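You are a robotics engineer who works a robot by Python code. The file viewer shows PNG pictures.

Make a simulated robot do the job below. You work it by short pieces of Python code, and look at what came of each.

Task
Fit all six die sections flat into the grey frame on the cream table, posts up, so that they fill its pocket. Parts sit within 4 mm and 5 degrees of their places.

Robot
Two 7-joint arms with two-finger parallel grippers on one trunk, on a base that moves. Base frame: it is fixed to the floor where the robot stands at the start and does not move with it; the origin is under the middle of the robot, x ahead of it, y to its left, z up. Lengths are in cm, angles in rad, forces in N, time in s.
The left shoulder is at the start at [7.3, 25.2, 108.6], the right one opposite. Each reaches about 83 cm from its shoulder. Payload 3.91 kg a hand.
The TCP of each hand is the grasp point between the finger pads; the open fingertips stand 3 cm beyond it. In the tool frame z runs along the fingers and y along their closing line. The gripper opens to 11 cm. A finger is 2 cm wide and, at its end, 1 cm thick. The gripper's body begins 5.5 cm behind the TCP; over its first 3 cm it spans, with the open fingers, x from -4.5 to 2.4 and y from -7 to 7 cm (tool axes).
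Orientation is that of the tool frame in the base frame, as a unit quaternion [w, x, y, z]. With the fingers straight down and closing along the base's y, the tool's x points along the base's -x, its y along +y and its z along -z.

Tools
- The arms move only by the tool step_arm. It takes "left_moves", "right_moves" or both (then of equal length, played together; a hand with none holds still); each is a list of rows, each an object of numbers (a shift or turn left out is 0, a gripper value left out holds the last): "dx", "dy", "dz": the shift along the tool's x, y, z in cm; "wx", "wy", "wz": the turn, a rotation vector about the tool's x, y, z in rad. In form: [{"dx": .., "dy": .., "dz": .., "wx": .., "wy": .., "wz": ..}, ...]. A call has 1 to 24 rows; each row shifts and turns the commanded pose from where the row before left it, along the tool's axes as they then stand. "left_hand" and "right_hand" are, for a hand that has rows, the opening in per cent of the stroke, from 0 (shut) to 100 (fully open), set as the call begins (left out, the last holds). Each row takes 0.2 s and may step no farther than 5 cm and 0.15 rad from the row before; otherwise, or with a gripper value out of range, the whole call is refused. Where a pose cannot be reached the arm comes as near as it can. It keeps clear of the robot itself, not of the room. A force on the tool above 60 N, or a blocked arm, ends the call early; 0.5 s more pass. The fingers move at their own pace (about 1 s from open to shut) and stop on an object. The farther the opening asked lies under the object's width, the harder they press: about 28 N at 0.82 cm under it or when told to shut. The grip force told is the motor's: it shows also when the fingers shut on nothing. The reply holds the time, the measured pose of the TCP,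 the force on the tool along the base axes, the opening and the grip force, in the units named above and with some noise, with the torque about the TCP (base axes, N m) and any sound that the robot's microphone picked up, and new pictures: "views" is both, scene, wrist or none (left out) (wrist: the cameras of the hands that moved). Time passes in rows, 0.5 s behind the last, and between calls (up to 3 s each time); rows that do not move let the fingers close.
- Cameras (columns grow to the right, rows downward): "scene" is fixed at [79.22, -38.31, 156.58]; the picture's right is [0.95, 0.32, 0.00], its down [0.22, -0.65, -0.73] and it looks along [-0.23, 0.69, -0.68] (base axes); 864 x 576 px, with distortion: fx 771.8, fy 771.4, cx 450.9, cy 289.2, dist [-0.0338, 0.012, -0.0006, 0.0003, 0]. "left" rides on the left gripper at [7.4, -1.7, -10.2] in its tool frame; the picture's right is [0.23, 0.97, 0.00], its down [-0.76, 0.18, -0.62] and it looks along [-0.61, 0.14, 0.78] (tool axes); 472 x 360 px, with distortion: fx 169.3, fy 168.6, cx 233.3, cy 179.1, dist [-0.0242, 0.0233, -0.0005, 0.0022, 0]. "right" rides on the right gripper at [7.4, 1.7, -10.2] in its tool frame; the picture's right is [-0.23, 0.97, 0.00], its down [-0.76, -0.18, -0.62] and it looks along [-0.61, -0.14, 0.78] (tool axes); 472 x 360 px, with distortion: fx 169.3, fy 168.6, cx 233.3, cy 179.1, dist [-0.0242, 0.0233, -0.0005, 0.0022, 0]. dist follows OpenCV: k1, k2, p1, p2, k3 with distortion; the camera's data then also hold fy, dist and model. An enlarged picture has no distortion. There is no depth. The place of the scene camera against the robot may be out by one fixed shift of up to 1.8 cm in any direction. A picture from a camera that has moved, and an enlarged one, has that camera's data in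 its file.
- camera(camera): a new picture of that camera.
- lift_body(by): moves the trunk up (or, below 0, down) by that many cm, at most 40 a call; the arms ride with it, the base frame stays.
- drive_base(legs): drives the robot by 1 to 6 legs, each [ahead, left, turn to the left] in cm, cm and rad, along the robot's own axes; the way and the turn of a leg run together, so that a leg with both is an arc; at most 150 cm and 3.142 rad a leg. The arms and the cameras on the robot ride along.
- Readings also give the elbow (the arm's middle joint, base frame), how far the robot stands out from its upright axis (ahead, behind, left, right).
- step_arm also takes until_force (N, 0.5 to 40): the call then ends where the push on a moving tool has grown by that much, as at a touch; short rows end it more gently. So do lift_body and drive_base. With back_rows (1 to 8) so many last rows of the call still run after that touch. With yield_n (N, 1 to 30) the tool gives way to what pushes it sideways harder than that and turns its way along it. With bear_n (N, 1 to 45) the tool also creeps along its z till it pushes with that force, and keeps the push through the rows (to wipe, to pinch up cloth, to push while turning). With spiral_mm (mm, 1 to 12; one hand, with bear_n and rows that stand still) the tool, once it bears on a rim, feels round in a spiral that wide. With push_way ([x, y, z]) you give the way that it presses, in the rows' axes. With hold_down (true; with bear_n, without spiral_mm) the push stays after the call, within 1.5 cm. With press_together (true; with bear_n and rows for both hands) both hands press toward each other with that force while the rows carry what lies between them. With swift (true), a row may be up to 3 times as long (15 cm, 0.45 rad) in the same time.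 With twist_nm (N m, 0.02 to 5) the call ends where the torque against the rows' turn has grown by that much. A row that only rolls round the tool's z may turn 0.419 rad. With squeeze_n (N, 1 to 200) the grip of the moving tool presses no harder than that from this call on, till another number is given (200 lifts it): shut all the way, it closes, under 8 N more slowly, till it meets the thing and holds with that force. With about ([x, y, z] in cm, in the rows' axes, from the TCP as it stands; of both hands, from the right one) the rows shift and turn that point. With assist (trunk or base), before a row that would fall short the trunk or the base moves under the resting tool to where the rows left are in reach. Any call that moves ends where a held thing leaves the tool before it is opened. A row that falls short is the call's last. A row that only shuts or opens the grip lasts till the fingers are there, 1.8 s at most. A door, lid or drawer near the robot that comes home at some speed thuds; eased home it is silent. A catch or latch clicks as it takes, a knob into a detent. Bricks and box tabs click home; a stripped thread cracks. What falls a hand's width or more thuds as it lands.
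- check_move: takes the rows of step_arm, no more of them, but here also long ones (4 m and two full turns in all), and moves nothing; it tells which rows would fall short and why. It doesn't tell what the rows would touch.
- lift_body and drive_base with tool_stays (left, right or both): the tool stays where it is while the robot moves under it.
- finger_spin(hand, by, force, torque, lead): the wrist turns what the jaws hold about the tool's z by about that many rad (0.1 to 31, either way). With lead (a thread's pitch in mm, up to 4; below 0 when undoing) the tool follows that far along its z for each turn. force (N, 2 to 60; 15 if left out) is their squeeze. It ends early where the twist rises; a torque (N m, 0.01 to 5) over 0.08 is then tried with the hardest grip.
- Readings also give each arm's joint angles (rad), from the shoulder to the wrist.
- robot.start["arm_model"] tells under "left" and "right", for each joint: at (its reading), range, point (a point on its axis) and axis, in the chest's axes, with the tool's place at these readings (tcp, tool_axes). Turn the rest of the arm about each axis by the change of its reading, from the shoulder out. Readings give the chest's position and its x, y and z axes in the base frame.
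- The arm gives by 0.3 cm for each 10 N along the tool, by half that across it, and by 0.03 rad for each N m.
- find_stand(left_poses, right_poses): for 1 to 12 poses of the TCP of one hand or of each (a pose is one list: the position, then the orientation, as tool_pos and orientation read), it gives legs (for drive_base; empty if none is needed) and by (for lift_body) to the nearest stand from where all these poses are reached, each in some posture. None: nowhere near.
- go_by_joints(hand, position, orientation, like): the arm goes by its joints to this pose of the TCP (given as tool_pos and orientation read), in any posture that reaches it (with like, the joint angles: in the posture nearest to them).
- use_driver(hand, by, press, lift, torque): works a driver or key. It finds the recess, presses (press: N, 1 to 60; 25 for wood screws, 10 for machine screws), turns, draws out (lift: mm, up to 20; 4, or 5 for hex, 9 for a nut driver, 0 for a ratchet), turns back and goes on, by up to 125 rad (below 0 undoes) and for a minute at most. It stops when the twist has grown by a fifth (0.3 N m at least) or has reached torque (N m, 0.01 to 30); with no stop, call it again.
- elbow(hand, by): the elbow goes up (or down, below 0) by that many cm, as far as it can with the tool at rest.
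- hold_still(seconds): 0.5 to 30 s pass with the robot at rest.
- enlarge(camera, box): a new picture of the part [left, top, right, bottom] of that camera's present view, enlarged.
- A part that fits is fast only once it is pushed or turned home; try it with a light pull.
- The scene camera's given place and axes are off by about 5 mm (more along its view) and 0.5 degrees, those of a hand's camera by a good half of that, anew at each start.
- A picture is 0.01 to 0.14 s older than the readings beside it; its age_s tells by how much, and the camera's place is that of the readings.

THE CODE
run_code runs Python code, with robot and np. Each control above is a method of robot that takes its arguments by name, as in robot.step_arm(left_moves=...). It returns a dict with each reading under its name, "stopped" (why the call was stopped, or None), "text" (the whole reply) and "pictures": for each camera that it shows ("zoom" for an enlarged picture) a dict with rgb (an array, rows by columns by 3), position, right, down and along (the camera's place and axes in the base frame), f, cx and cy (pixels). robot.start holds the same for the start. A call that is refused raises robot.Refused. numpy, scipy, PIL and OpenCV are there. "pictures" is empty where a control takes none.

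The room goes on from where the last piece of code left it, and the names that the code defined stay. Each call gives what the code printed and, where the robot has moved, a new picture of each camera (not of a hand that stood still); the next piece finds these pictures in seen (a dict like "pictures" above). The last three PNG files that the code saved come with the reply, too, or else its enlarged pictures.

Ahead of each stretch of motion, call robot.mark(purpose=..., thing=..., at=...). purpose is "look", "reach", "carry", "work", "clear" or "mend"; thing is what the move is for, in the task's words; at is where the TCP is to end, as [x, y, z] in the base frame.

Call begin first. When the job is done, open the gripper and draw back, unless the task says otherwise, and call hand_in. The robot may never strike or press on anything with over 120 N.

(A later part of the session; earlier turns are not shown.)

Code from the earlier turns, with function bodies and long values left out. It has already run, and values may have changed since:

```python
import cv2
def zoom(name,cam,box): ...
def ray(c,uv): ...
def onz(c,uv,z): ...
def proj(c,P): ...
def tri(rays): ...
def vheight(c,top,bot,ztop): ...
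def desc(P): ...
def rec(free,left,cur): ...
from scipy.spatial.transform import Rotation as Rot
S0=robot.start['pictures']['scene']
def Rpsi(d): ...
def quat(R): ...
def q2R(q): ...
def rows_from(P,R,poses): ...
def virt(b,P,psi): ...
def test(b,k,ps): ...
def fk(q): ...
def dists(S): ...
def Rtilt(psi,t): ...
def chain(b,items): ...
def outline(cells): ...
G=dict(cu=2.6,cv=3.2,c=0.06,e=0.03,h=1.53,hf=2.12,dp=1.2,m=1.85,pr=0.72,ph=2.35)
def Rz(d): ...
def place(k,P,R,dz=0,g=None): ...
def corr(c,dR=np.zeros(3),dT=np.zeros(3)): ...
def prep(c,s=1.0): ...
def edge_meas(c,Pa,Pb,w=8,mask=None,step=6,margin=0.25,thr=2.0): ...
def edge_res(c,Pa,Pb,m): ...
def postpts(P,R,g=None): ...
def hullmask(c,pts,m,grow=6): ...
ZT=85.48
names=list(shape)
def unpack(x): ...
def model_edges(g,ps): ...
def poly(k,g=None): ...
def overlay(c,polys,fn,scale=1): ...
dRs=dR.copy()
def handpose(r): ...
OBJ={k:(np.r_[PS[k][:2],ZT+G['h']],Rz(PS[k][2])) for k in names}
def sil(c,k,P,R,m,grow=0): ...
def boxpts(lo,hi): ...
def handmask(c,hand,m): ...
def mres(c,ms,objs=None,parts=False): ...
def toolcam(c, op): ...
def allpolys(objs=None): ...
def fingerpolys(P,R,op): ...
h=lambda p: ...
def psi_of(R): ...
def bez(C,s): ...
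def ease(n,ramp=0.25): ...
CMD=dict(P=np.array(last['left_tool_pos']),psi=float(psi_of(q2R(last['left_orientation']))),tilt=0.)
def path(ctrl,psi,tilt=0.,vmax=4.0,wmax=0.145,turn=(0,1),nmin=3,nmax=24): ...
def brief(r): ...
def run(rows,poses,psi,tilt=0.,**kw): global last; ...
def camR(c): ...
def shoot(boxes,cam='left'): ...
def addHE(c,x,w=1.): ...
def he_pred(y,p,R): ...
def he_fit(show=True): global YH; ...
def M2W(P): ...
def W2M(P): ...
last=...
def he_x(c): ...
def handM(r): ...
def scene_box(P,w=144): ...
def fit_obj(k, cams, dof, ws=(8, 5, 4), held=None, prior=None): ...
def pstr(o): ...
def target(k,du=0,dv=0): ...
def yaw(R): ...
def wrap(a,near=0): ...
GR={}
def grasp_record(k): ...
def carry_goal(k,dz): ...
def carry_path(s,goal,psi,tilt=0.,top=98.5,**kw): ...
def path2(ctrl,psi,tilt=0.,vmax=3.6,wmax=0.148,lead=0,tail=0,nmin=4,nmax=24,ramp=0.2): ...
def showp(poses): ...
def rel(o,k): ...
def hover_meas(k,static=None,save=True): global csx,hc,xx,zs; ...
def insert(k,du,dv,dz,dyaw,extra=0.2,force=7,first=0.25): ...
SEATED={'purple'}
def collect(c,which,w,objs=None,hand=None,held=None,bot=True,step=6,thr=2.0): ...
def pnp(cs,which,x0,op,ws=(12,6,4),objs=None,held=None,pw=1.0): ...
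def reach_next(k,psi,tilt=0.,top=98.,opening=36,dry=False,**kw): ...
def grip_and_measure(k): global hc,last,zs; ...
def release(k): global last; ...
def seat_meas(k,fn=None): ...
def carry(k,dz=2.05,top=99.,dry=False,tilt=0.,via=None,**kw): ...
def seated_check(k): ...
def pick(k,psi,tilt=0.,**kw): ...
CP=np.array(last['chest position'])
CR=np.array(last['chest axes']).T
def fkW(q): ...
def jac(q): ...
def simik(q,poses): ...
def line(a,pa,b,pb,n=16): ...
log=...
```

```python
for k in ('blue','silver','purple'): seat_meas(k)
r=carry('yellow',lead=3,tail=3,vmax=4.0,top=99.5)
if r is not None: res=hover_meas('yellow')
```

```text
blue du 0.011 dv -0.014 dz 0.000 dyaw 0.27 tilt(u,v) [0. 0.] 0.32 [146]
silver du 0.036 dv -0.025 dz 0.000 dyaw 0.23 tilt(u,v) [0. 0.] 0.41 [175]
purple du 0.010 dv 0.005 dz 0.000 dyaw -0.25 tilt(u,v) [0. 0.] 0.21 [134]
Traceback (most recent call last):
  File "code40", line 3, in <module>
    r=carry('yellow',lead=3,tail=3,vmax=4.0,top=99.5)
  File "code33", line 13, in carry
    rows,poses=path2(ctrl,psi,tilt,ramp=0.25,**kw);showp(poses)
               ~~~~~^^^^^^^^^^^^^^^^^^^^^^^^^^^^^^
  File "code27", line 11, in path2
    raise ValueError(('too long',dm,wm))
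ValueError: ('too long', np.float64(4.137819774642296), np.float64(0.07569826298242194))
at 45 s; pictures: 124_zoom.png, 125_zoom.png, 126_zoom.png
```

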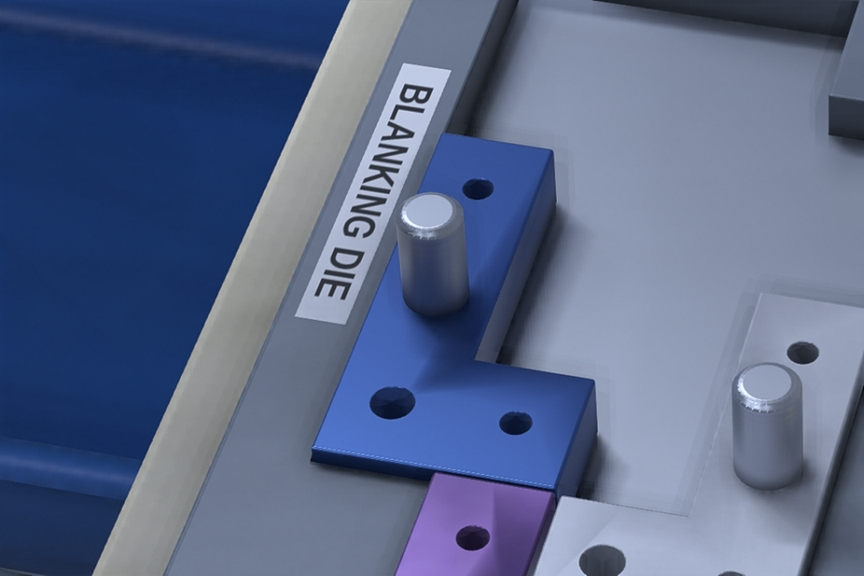

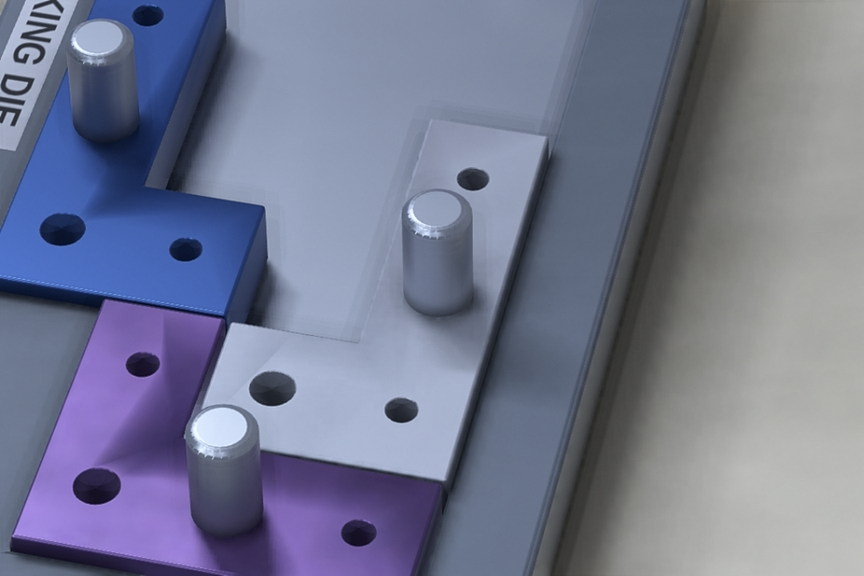

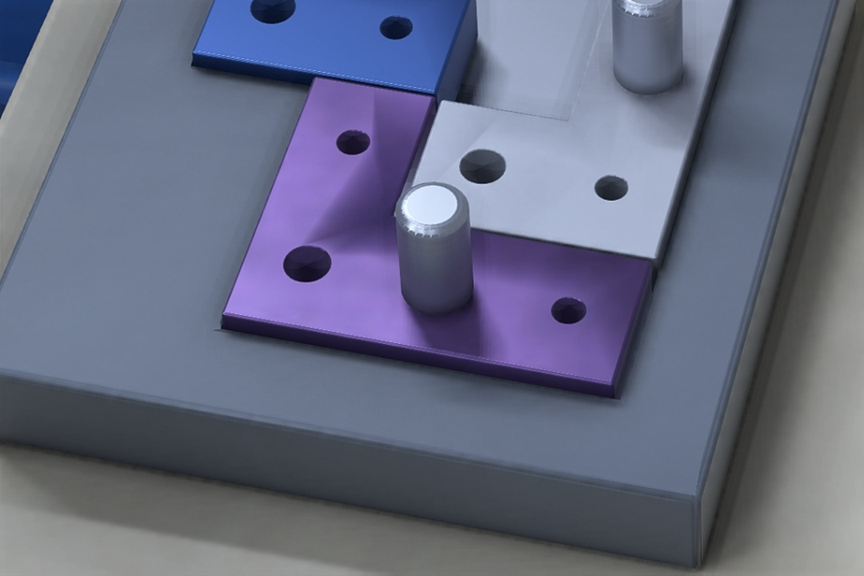

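```python
r=carry('yellow',lead=3,tail=3,vmax=4.2,top=99.5)
if r is not None: res=hover_meas('yellow')
```

```text
[[86.3, 21.4, 91.2, 2.0], [86.3, 21.4, 92.0, 2.0], [86.2, 21.4, 93.0, 2.0], [85.9, 21.5, 94.2, -0.4], [85.1, 21.8, 95.4, -4.7], [83.4, 22.4, 96.6, -9.1], [81.0, 23.3, 97.5, -13.4], [77.8, 24.4, 98.2, -17.7], [74.2, 25.7, 98.7, -22.1], [70.4, 27.0, 99.0, -26.4], [66.5, 28.4, 99.2, -30.7], [62.8, 29.7, 99.2, -35.1], [59.4, 30.9, 99.1, -39.4], [56.6, 31.9, 98.8, -43.8], [54.3, 32.7, 98.4, -48.1], [52.7, 33.3, 97.9, -52.4], [51.5, 33.7, 97.3, -56.8], [50.9, 34.0, 96.6, -61.1], [50.6, 34.1, 95.8, -65.4], [50.5, 34.1, 95.2, -69.8], [50.4, 34.1, 94.6, -72.2], [50.4, 34.1, 94.2, -72.2], [50.4, 34.1, 94.0, -72.2], [50.4, 34.1, 93.8, -72.2]]
every row is in reach
post clearance 3.66
stopped None | P [50.45 34.16 93.64] psi -72.18 z-axis [-0.003  0.002 -1.   ] | F [-1.4, -0.1, -3.8] T [0.03, 0.08, 0.03] | open 1.35 28.0 | q [1.689, 2.471, -1.342, 2.246, 1.801, -1.344, -0.864] elbow [21.83, 42.88, 119.28]
["left joints allow a turn about the tool's z of: [2.094, -4.014]"]
by robot  du 0.005 dv 0.036 dz 1.869 dyaw 0.15 tilt(u,v) [0.38 0.09]
pnp [-0.091 -0.154 -0.038] [-0.838 -0.552 -0.369] 0.2 199 pred [-0.144 -0.007  0.1  ] [-0.907 -0.577 -0.34 ]
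scene3    du 0.232 dv 0.157 dz 1.869 dyaw 0.45 tilt(u,v) [0.38 0.09] 0.35 [200]
hand3     du 0.258 dv 0.142 dz 1.869 dyaw 0.77 tilt(u,v) [0.38 0.1 ] 0.19 [70]
hand6     du -7.900 dv 4.772 dz 11.967 dyaw 11.64 tilt(u,v) [ -9.9  -40.25] 0.14 [47]
both4     du 0.234 dv 0.154 dz 1.872 dyaw 0.47 tilt(u,v) [0.38 0.09] 0.3 [68, 199]
both6     du 0.236 dv 0.170 dz 1.873 dyaw 0.17 tilt(u,v) [ 0.43 -0.53] 0.34 [69, 202]
at 51 s; pictures: scene, left, o1.png, o2.png
```

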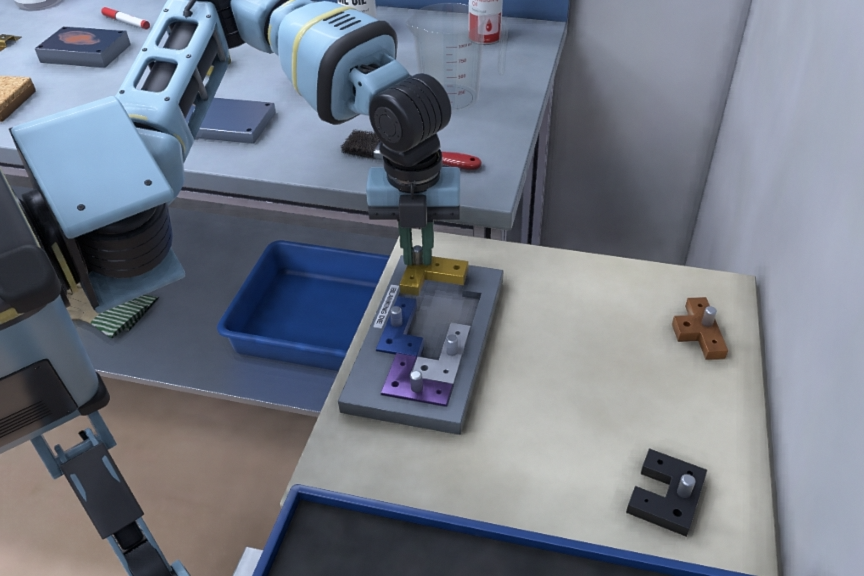

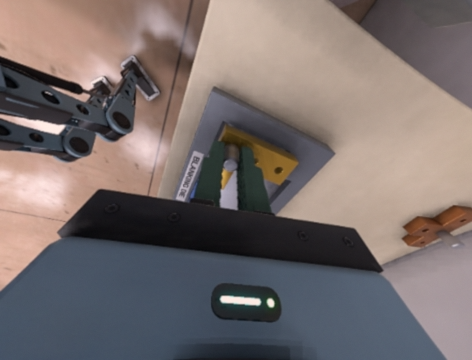

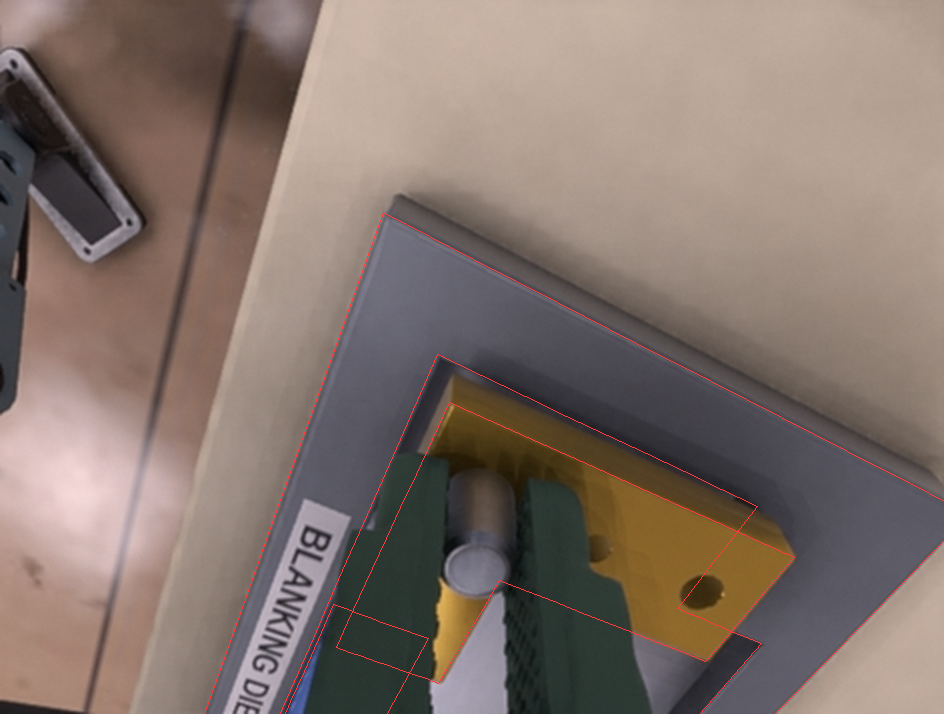

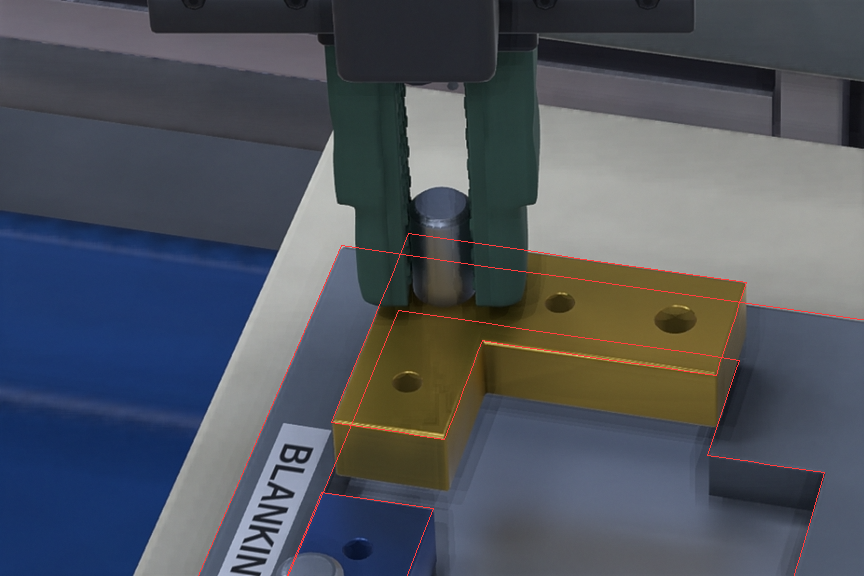

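```python
addHE(csx[0],xx,0.6);he_fit(False)
r=insert('yellow',0.235,0.15,1.87,0.42,extra=0.2,first=0.14)
seated_check('yellow')
```

```text
stopped None | P [50.28 33.82 91.89] psi -72.75 z-axis [ 0.002  0.003 -1.   ] | F [3.1, -0.7, -0.1] T [0.0, 0.02, -0.01] | open 1.36 27.8 | q [1.689, 2.463, -1.401, 2.265, 1.758, -1.292, -0.855] elbow [21.79, 43.01, 118.69]
["left joints allow a turn about the tool's z of: [2.094, -4.014]"]
sank 1.75 of 1.87
by robot du -0.177 dv -0.284 dz 0.111 dyaw -0.44 tilt(u,v) [0.06 0.07]
scene du -0.025 dv -0.037 dz 0.000 dyaw -0.25 tilt(u,v) [0. 0.] 0.56 [140]
at 53 s; pictures: scene, left, o2.png
```

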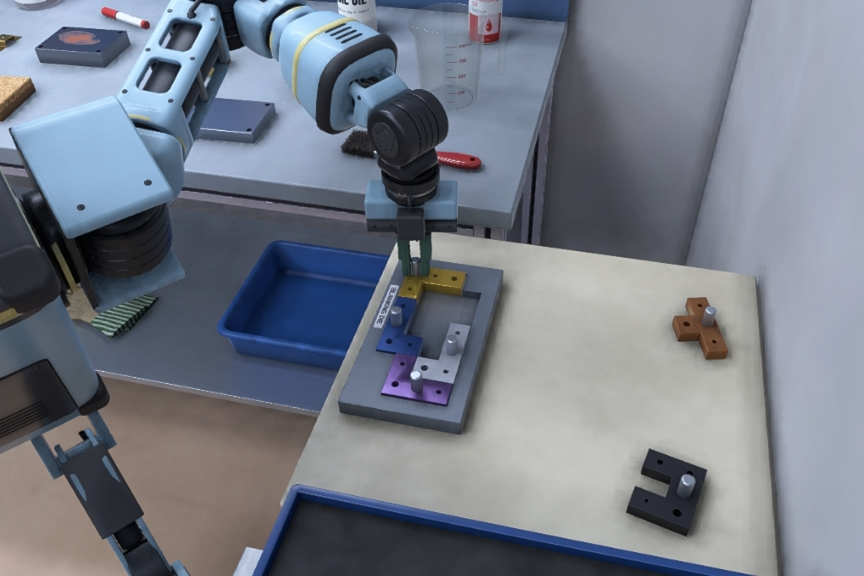

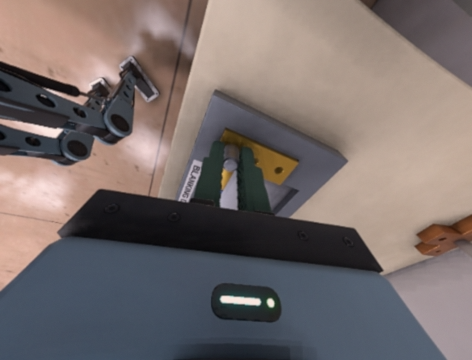

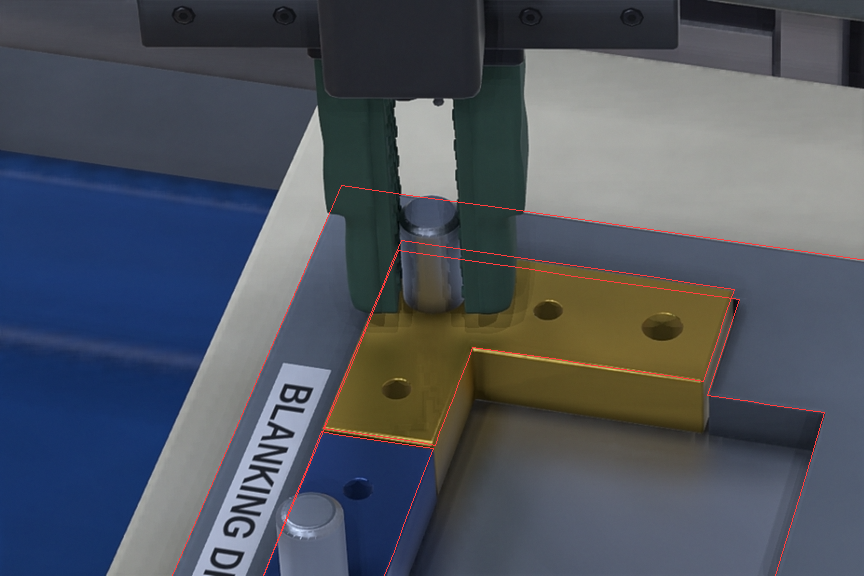

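```python
Sc=corr(S0,dRs)
e1,e2=M2W(onz(Sc,(755,277),ZT)),M2W(onz(Sc,(777,570),ZT));print('table far edge',e1,e2)
pb=M2W(OBJ['black'][0]);print(pb,M2W(OBJ['brown'][0]))
q,E=simik(last['left_joint angles'],line(CMD['P'],CMD['psi'],pb+[0,0,3.3],-78));print(q);print(E)
reach_next('black',-78,dry=True,lead=3,tail=3,vmax=4.95,top=99)
```

```text
table far edge [93.755 50.157 86.087] [97.877  6.694 86.052]
[88.073 11.623 87.553] [88.122 37.411 87.582]
[ 1.81   0.905 -0.784  0.781  1.039 -1.807 -1.014]
[[ 21.848  43.058 118.829]
 [ 24.639  43.357 118.824]
 [ 27.511  43.457 118.662]
 [ 30.446  43.349 118.304]
 [ 33.423  43.025 117.703]
 [ 36.42   42.475 116.804]
 [ 39.415  41.675 115.544]
 [ 42.384  40.584 113.86 ]
 [ 45.292  39.124 111.738]
 [ 48.057  37.207 109.337]
 [ 50.549  34.855 107.094]
 [ 52.683  32.241 105.403]
 [ 54.496  29.487 104.304]
 [ 56.074  26.567 103.705]
 [ 57.485  23.34  103.593]
 [ 58.774  19.478 104.153]]
Traceback (most recent call last):
  File "code43", line 6, in <module>
    reach_next('black',-78,dry=True,lead=3,tail=3,vmax=4.95,top=99)
    ~~~~~~~~~~^^^^^^^^^^^^^^^^^^^^^^^^^^^^^^^^^^^^^^^^^^^^^^^^^^^^^
  File "code31", line 24, in reach_next
    rows,poses=path2([[s[0],s[1],top],[s[0],s[1],top+1],[g_[0],g_[1],top+1],[g_[0],g_[1],top-1],[g_[0],g_[1],g_[2]+2.5],g_],psi,tilt,nmax=22,ramp=0.25,**kw)
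               ~~~~~^^^^^^^^^^^^^^^^^^^^^^^^^^^^^^^^^^^^^^^^^^^^^^^^^^^^^^^^^^^^^^^^^^^^^^^^^^^^^^^^^^^^^^^^^^^^^^^^^^^^^^^^^^^^^^^^^^^^^^^^^^^^^^^^^^^^^^^^
  File "code27", line 11, in path2
    raise ValueError(('too long',dm,wm))
ValueError: ('too long', np.float64(5.230364828122556), np.float64(0.006257796141568279))
at 53 s; pictures: none, as the robot has not moved
```

```python
def path2(ctrl,psi,tilt=0.,vmax=3.6,wmax=0.148,lead=0,tail=0,nmin=4,nmax=24,ramp=0.25):
    C=[CMD['P']]+[np.array(c,float) for c in ctrl]
    ss=np.linspace(0,1,400);B=np.array([bez(C,s) for s in ss]);Lc=np.r_[0,np.cumsum(np.linalg.norm(np.diff(B,axis=0),axis=1))]
    for n in range(max(nmin,lead+tail+2),nmax+1):
        m=n-lead-tail;v=np.ones(m);v[0]=v[-1]=0.55
        A=np.r_[np.zeros(lead),np.cumsum(v)/v.sum(),np.ones(tail)]
        t=(np.arange(n)+.5)/n;sp=np.minimum(1,np.minimum(t/ramp,(1-t)/(1.5*ramp))+0.02);f=np.cumsum(sp)/sp.sum()
        poses=[(bez(C,s),Rtilt(CMD['psi']+a*(psi-CMD['psi']),CMD['tilt']+a*(tilt-CMD['tilt']))) for s,a in zip(np.interp(f*Lc[-1],Lc,ss),A)]
        rows=rows_from(CMD['P'],Rtilt(CMD['psi'],CMD['tilt']),poses)
        dm=max(np.linalg.norm([r['dx'],r['dy'],r['dz']]) for r in rows);wm=max(np.linalg.norm([r['wx'],r['wy'],r['wz']]) for r in rows)
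        if dm<=vmax and wm<=wmax: return rows,poses
    raise ValueError(('too long',dm,wm))
def reach_next(k,psi,tilt=0.,top=98.,opening=36,dry=False,**kw):
    s=CMD['P'].copy();p=M2W(OBJ[k][0]);R=Rtilt(psi,tilt)
    g_=p+[0,0,3.28] if tilt==0 else p+[0,0,0.25+np.sin(np.radians(tilt))]-3*R[:,2]+TOFF
    up=lambda q,z:[q[0],q[1],z]
    rows,poses=path2([up(s,top-3),up(s,top-1),up(s,top+1),up(g_,top+1),up(g_,top),up(g_,top-2),up(g_,g_[2]+3),g_],psi,tilt,nmax=22,ramp=0.25,**kw)
    rows=[{},{}]+rows;showp(poses);t=robot.check_move(left_moves=rows)['text'];print(t)
    if dry or t!='every row is in reach': return None
    robot.mark(purpose='reach',thing=k+' die section',at=[float(v) for v in g_])
    return run(rows,poses,psi,tilt,left_hand=opening)
TOFF=np.zeros(3)
pick('black',-78,lead=3,tail=4,vmax=4.0,top=99)
```

```text
[[50.2, 33.9, 92.2, -72.6], [50.2, 33.9, 93.6, -72.6], [50.9, 33.6, 95.6, -72.6], [53.1, 32.2, 97.0, -72.9], [56.3, 30.3, 97.8, -73.3], [59.7, 28.3, 98.3, -73.8], [63.1, 26.3, 98.6, -74.3], [66.5, 24.3, 98.8, -74.8], [69.9, 22.3, 98.9, -75.3], [73.3, 20.3, 98.9, -75.8], [76.7, 18.3, 98.7, -76.3], [80.1, 16.3, 98.4, -76.8], [83.3, 14.4, 97.9, -77.2], [85.9, 12.9, 97.1, -77.7], [87.6, 11.9, 95.5, -78.0], [88.0, 11.6, 93.6, -78.0], [88.1, 11.6, 92.1, -78.0], [88.1, 11.6, 91.2, -78.0], [88.1, 11.6, 90.8, -78.0]]
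every row is in reach
stopped None | P [88.11 11.43 90.85] psi -78.07 z-axis [ 0.002 -0.001 -1.   ] | F [0.3, -0.6, 0.3] T [-0.08, 0.0, -0.04] | open 3.97 0.1 | q [1.84, 0.916, -0.86, 0.775, 1.096, -1.785, -1.007] elbow [58.65, 19.65, 104.59]
["left joints allow a turn about the tool's z of: [1.92, -4.189]"]
post in tool [ 0.203 -0.001  3.308]
stopped None | P [88.11 11.44 90.83] psi -78.07 z-axis [ 0.002 -0.001 -1.   ] | F [-0.2, 0.3, -0.7] T [-0.06, -0.03, 0.05] | open 1.36 27.8 | q [1.84, 0.916, -0.86, 0.775, 1.096, -1.784, -1.007] elbow [58.65, 19.65, 104.59]
["left joints allow a turn about the tool's z of: [1.92, -4.189]"]
before [87.088 10.656 87.013] yaw 82.11 up [0. 0.]
scene  [87.131 10.662 87.013] yaw 82.19 up [0. 0.] 0.25 [260]
pnp [-0.125 -0.131 -0.06 ] [-0.82  -0.791 -0.461] 0.17 220 pred [-0.162 -0.008  0.093] [-0.801 -0.747 -0.454]
hand   [87.131 10.661 87.013] yaw 82.24 up [0. 0.] 0.23 [116]
in hand [0.199 0.049 3.289]
at 59 s; pictures: scene, left, o1.png, o2.png
```

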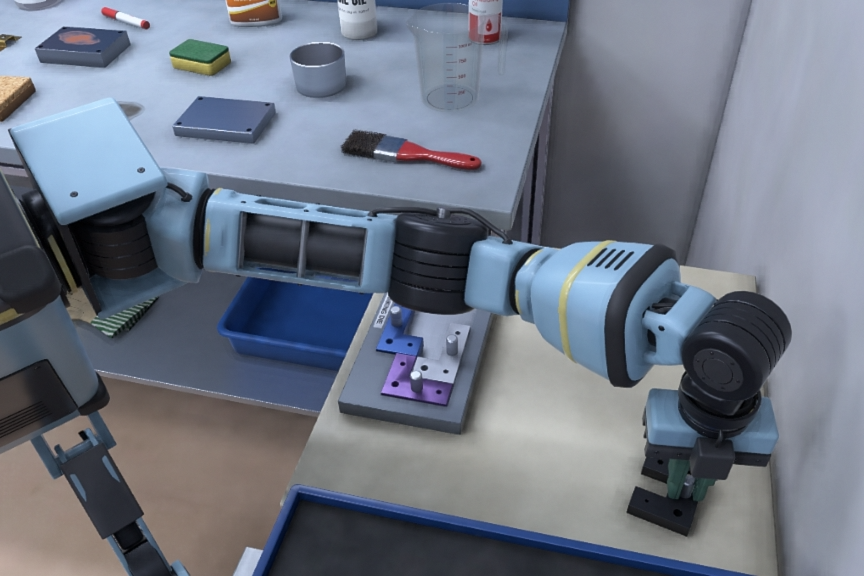

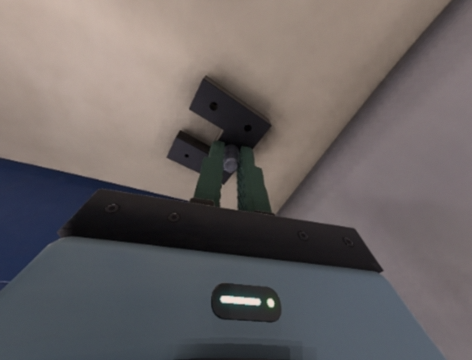

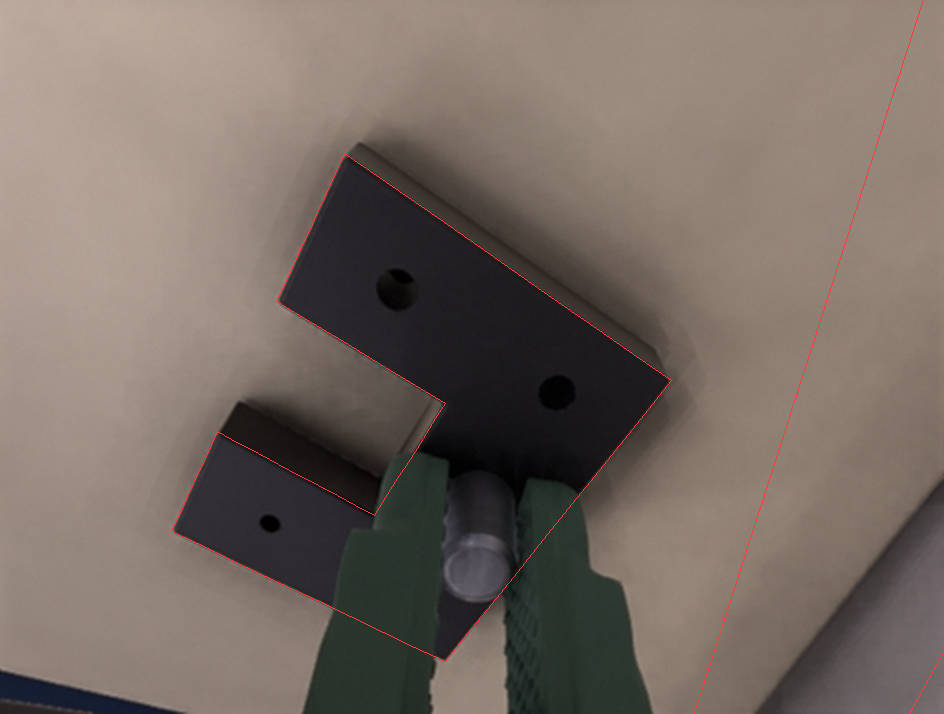

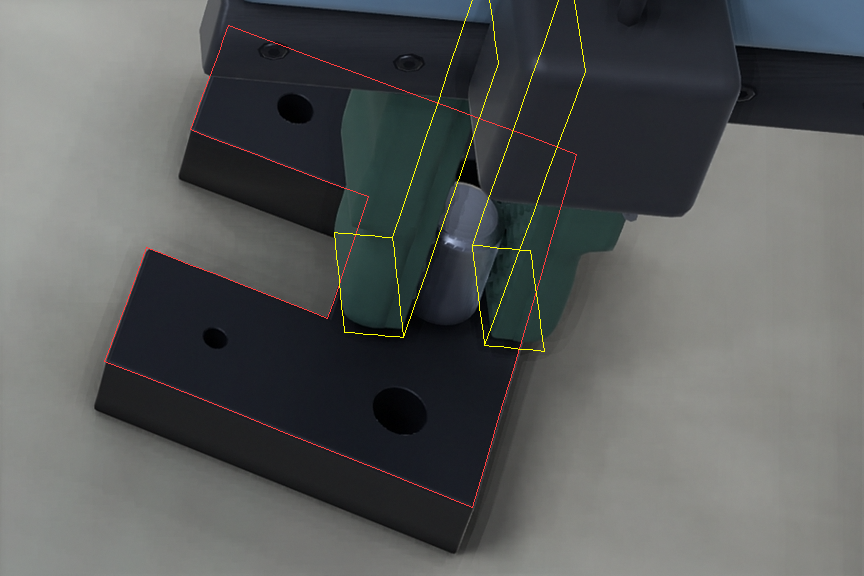

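```python
GR['black']=(np.array([0.1,0.02,3.29]),GR['black'][1])
def carry(k,dz=2.05,top=99.,dry=False,tilt=0.,**kw):
    goal,psi=carry_goal(k,dz);s=CMD['P'].copy();up=lambda q,z:[q[0],q[1],z]
    ctrl=[up(s,top-4),up(s,top-1),up(s,top+1),up(goal,top+1),up(goal,top+.5),up(goal,top-1),up(goal,goal[2]+2.5),goal]
    rows,poses=path2(ctrl,psi,tilt,ramp=0.25,**kw);showp(poses)
    t=robot.check_move(left_moves=rows)['text'];print(t)
    worst=9
    for P,R in poses:
        Pm=W2M(P)+R@GR[k][0];A=place(k,Pm,R@GR[k][1]);zb=Pm[2]-G['h']
        for o in names:
            if o==k: continue
            dd=-cv2.pointPolygonTest(A[:,:2].astype(np.float32),tuple(map(float,OBJ[o][0][:2])),True)-G['pr']
            worst=min(worst,max(dd,zb-OBJ[o][0][2]-G['ph']))
    print('post clearance %.2f'%worst)
    if dry or t!='every row is in reach' or worst<0.6: return None
    robot.mark(purpose='carry',thing=k+' die section',at=[float(goal[0]),float(goal[1]),float(goal[2]-dz)])
    return run(rows,poses,psi,tilt)
r=carry('black',dz=2.15,lead=3,tail=3,vmax=3.4,top=99.5)
if r is not None: res=hover_meas('black')
```

```text
[[88.1, 11.6, 91.2, -78.0], [88.1, 11.6, 92.3, -78.0], [87.9, 11.7, 94.0, -78.0], [87.0, 12.3, 96.0, -73.7], [84.7, 13.7, 97.4, -65.8], [82.0, 15.4, 98.3, -57.9], [79.2, 17.1, 98.8, -50.0], [76.4, 18.8, 99.2, -42.2], [73.6, 20.5, 99.4, -34.3], [70.8, 22.2, 99.5, -26.4], [68.0, 24.0, 99.6, -18.5], [65.2, 25.7, 99.6, -10.6], [62.4, 27.4, 99.4, -2.8], [60.0, 28.9, 99.1, 5.1], [57.9, 30.2, 98.6, 13.0], [56.4, 31.1, 97.6, 20.9], [56.0, 31.4, 96.1, 25.2], [56.0, 31.4, 94.9, 25.2], [56.0, 31.4, 94.2, 25.2], [56.0, 31.4, 93.9, 25.2]]
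every row is in reach
post clearance 1.43
stopped None | P [56.06 31.38 93.99] psi 25.18 z-axis [ 0.003  0.005 -1.   ] | F [-1.0, -0.1, -5.8] T [0.06, 0.0, 0.0] | open 1.36 28.3 | q [1.684, 2.271, -1.262, 2.155, 1.778, -1.405, 0.958] elbow [27.96, 43.61, 117.55]
["left joints allow a turn about the tool's z of: [3.84, -2.094]"]
by robot  du 0.099 dv -0.015 dz 2.213 dyaw 0.06 tilt(u,v) [ 0.14 -0.29]
pnp [ 0.017  0.273 -0.197] [-1.142 -0.769 -0.404] 0.31 771 pred [0.155 0.136 0.082] [-1.227 -0.719 -0.338]
scene3    du 0.202 dv -0.057 dz 2.213 dyaw 0.23 tilt(u,v) [ 0.14 -0.29] 0.42 [239]
hand3     du 0.152 dv 0.078 dz 2.213 dyaw 0.12 tilt(u,v) [ 0.14 -0.29] 0.38 [109]
hand6     du 0.184 dv 0.079 dz 2.092 dyaw 0.17 tilt(u,v) [0.15 0.44] 0.31 [120]
both4     du 0.176 dv 0.061 dz 2.101 dyaw 0.23 tilt(u,v) [ 0.14 -0.29] 0.4 [113, 238]
both6     du 0.176 dv 0.061 dz 2.100 dyaw 0.24 tilt(u,v) [ 0.15 -0.24] 0.41 [113, 238]
at 63 s; pictures: scene, left, o1.png, o2.png
```

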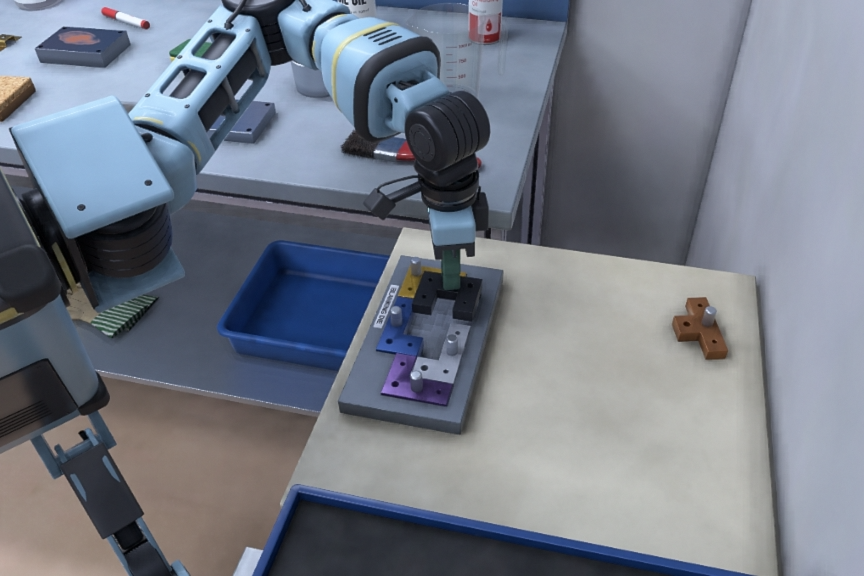

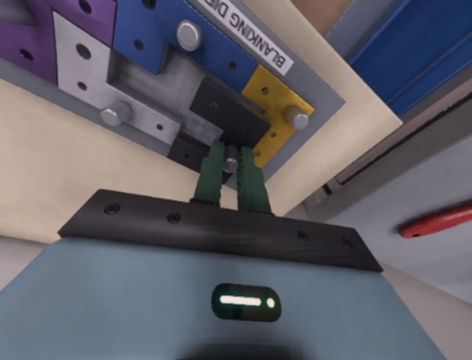

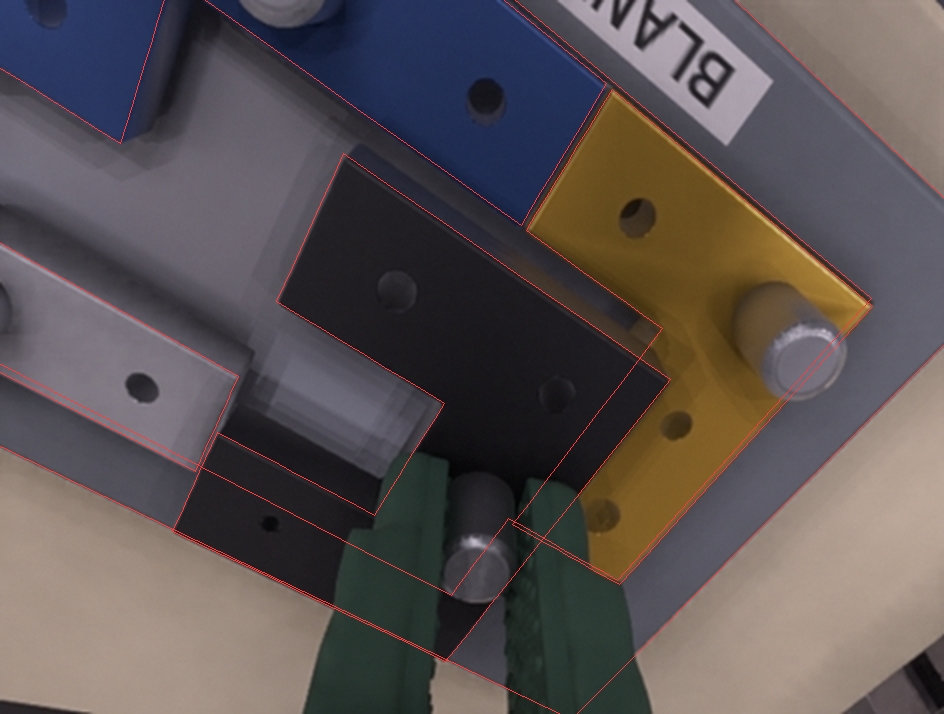

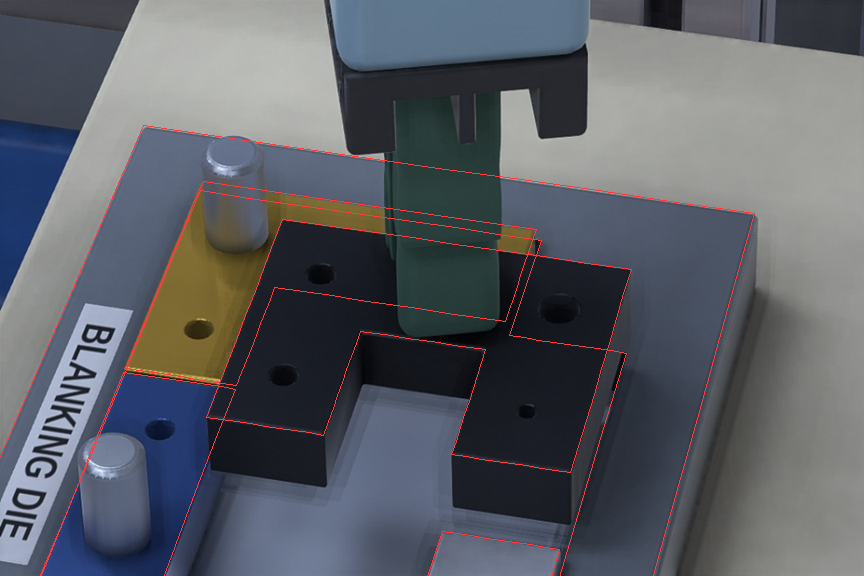

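```python
addHE(csx[0],xx,1.0);he_fit(False)
OBJ['black']=res['both6']
def remeasure(k,held):
    z=corr(shoot([scene_box(target(k)[0])],'scene')[0],dRs);op=last['left_opening']
    o,e,n=fit_obj(k,[(z,handM(last),1)],[0,1,5],ws=(5,4),held=held);print(k,'scene',rel(o,k),round(e,2),n)
    H=[(corr(c,xx[:3],xx[3:]),toolcam(corr(c,xx[:3],xx[3:]),op),1) for c in csx]
    o2,e,n=fit_obj(k,H,[0,1,5],ws=(4,3),held=held);print(k,'hand ',rel(o2,k),round(e,2),n)
    o3,e,n=fit_obj(k,H+[(z,handM(last),1)],[0,1,5],ws=(4,3),held=held);print(k,'both ',rel(o3,k),round(e,2),n)
    return o3
for k in ('yellow','blue','silver'): OBJ[k]=remeasure(k,'black')
def sdist(A,pts):
    return np.array([-cv2.pointPolygonTest((A[:,:2]*100).astype(np.float32),(float(p[0]*100),float(p[1]*100)),True)/100 for p in pts])
def clearance(k,du,dv,dy):
    P,R=target(k,du,dv);A=place(k,P,Rz(dy)@R);B=place('pocket',*OBJ['pocket'])
    c=min((-sdist(B,A)).min(),sdist(A,B).min())
    for o in SEATED:
        if o!=k: B=place(o,*OBJ[o]);c=min(c,sdist(B,A).min(),sdist(A,B).min())
    return c
def best_pose(k):
    L_=[(clearance(k,du,dv,dy),du,dv,dy) for du in np.arange(-.1,.101,.02) for dv in np.arange(-.1,.101,.02) for dy in np.arange(-.6,.61,.15)]
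    L_=np.array(L_);top=L_[L_[:,0]>L_[:,0].max()-0.02];print('best clearance %.3f'%L_[:,0].max(),'pose',top[:,1:].mean(0));return top[:,1:].mean(0)
bp=best_pose('black')
```

```text
yellow scene du -0.041 dv -0.036 dz 0.000 dyaw 0.00 tilt(u,v) [0. 0.] 0.03 [63]
yellow hand  du 0.000 dv -0.020 dz 0.000 dyaw -0.24 tilt(u,v) [0. 0.] 0.16 [8, 58, 73]
yellow both  du -0.011 dv -0.030 dz 0.000 dyaw -0.16 tilt(u,v) [0. 0.] 0.27 [3, 47, 73, 61]
blue scene du 0.005 dv -0.012 dz 0.000 dyaw 0.15 tilt(u,v) [0. 0.] 0.35 [162]
blue hand  du 0.014 dv 0.000 dz 0.000 dyaw -0.01 tilt(u,v) [0. 0.] 0.2 [100, 31, 65]
blue both  du 0.014 dv -0.008 dz 0.000 dyaw 0.02 tilt(u,v) [0. 0.] 0.21 [98, 29, 65, 147]
silver scene du 0.046 dv -0.027 dz 0.000 dyaw 0.17 tilt(u,v) [0. 0.] 0.28 [176]
silver hand  du 0.037 dv -0.026 dz 0.000 dyaw 0.19 tilt(u,v) [0. 0.] 0.22 [107, 0, 41]
silver both  du 0.043 dv -0.026 dz 0.000 dyaw 0.19 tilt(u,v) [0. 0.] 0.25 [106, 0, 41, 177]
best clearance 0.090 pose [-0.005 -0.037  0.104]
at 63 s; pictures: 152_zoom.png, 153_zoom.png, 154_zoom.png
```

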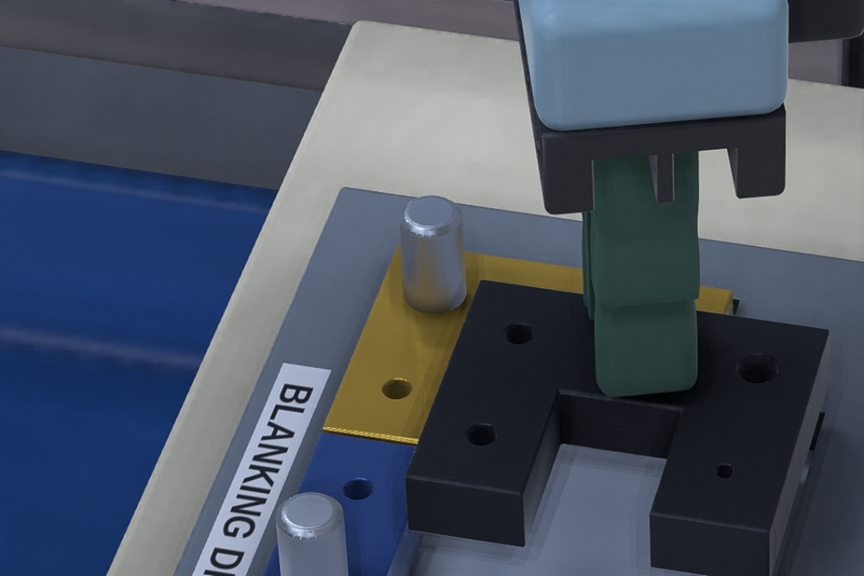

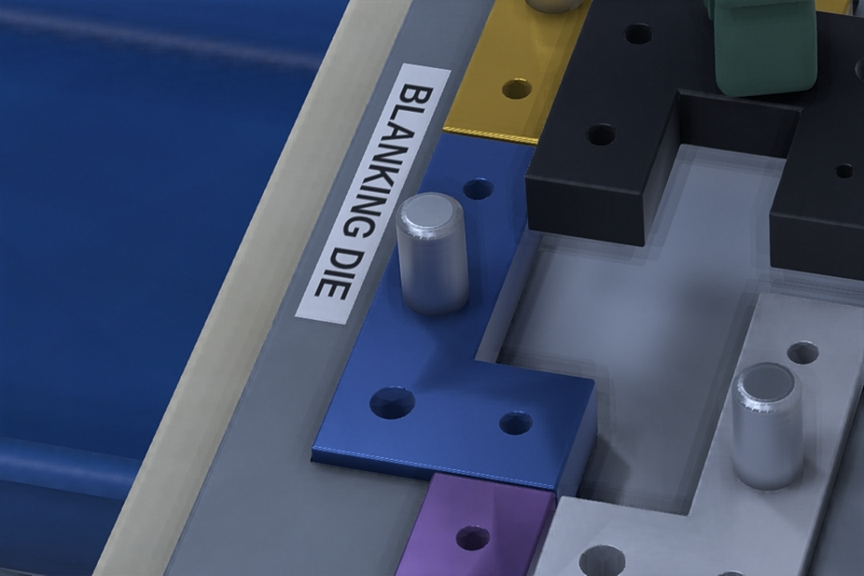

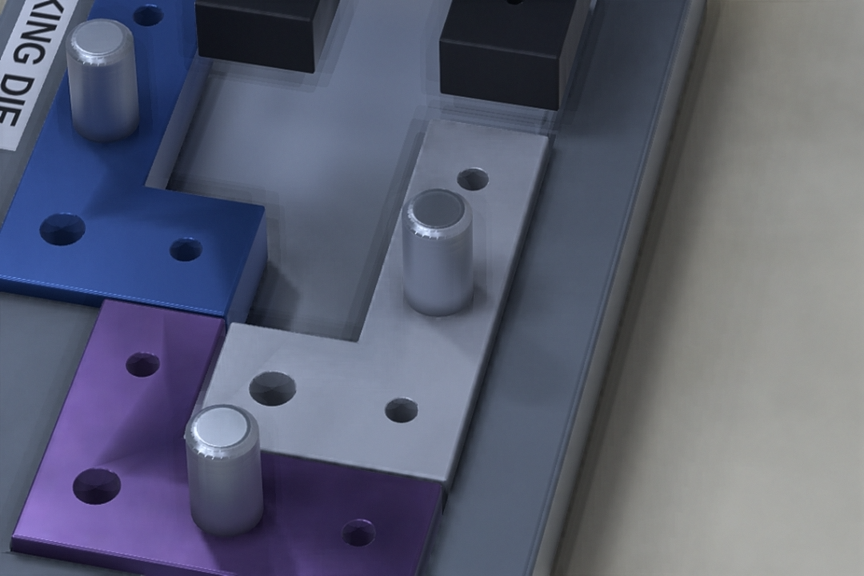

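```python
def nudge(k,du,dv,dz,dyaw):
    Rf=OBJ['pocket'][1];d=-Rf@np.array([du,dv,0]);s=CMD['P'].copy();psi=CMD['psi']-dyaw;R=Rtilt(psi,CMD['tilt'])
    poses=[(s+d+[0,0,-dz*.5],R),(s+d+[0,0,-dz],R)]
    return run(rows_from(s,Rtilt(CMD['psi'],CMD['tilt']),poses),poses,psi,CMD['tilt'])
r=nudge('black',0.175,0.085,0.35,0.15)
res=hover_meas('black')
```

```text
stopped None | P [55.92 31.28 93.62] psi 25.18 z-axis [ 0.003  0.005 -1.   ] | F [-0.3, -0.4, -5.2] T [0.07, -0.01, 0.01] | open 1.36 27.9 | q [1.682, 2.271, -1.272, 2.162, 1.772, -1.396, 0.963] elbow [27.96, 43.61, 117.55]
["left joints allow a turn about the tool's z of: [3.84, -2.094]"]
by robot  du -0.032 dv -0.114 dz 1.838 dyaw 0.05 tilt(u,v) [ 0.14 -0.26]
pnp [ 0.122  0.257 -0.019] [-1.175 -0.717 -0.449] 0.21 736 pred [0.118 0.163 0.048] [-1.199 -0.737 -0.347]
scene3    du 0.050 dv -0.127 dz 1.838 dyaw 0.17 tilt(u,v) [ 0.14 -0.26] 0.38 [237]
hand3     du 0.037 dv -0.053 dz 1.838 dyaw 0.18 tilt(u,v) [ 0.14 -0.26] 0.39 [115]
hand6     du 0.066 dv -0.051 dz 1.755 dyaw 0.17 tilt(u,v) [ 0.15 -0.13] 0.29 [119]
both4     du 0.038 dv -0.063 dz 1.780 dyaw 0.17 tilt(u,v) [ 0.14 -0.26] 0.4 [108, 240]
both6     du 0.037 dv -0.064 dz 1.782 dyaw 0.20 tilt(u,v) [ 0.22 -0.3 ] 0.37 [108, 238]
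at 64 s; pictures: scene, left, o1.png, o2.png
```

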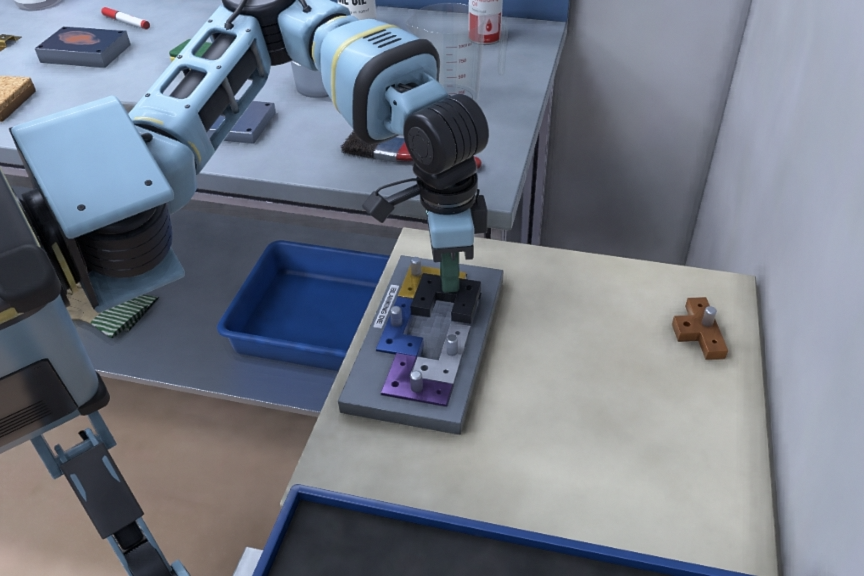

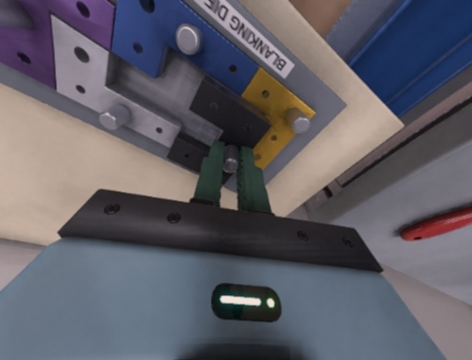

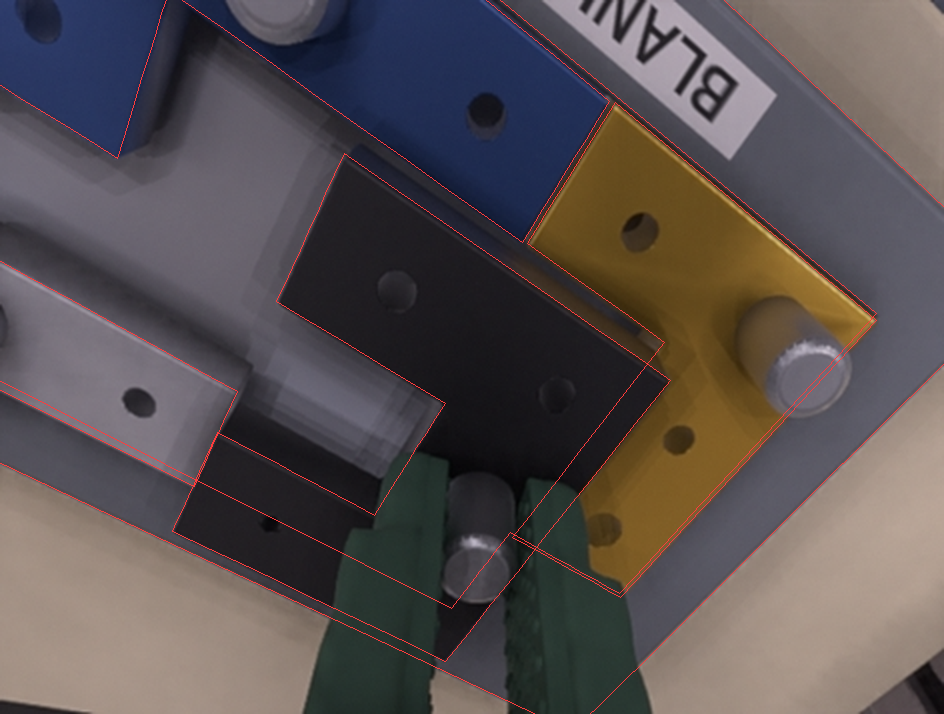

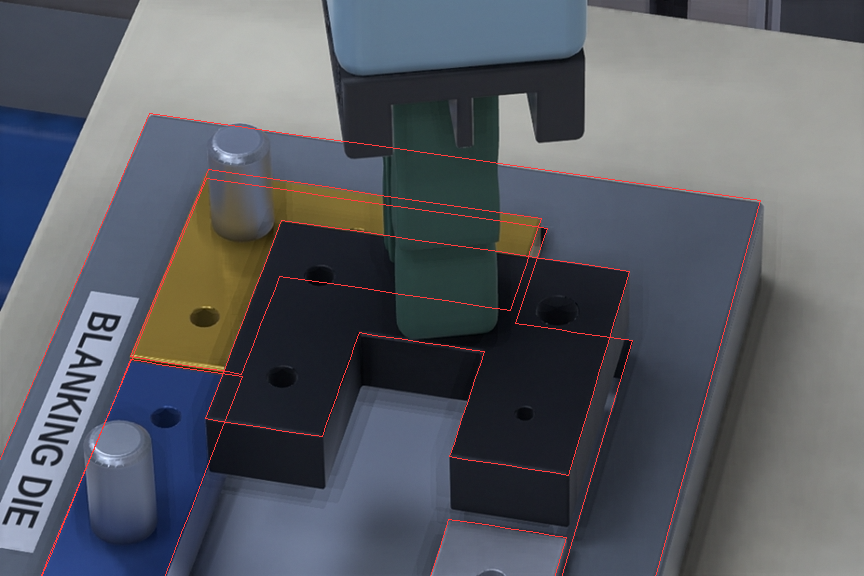

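```python
r=insert('black',0.03,-0.025,1.78,0.05,extra=0.25,force=9,first=0.14)
seated_check('black')
```

```text
stopped None | P [55.81 31.21 91.91] psi 24.82 z-axis [ 0.002  0.    -1.   ] | F [2.1, 0.9, 2.9] T [-0.12, 0.1, -0.01] | open 1.36 27.9 | q [1.677, 2.264, -1.328, 2.168, 1.742, -1.34, 0.96] elbow [28.21, 43.71, 117.36]
["left joints allow a turn about the tool's z of: [3.84, -2.094]"]
sank 1.71 of 1.78
by robot du -0.159 dv -0.188 dz 0.124 dyaw -0.31 tilt(u,v) [ 0.22 -0.02]
scene du 0.012 dv -0.084 dz 0.000 dyaw -0.37 tilt(u,v) [0. 0.] 0.72 [177]
at 66 s; pictures: scene, left, o2.png
```

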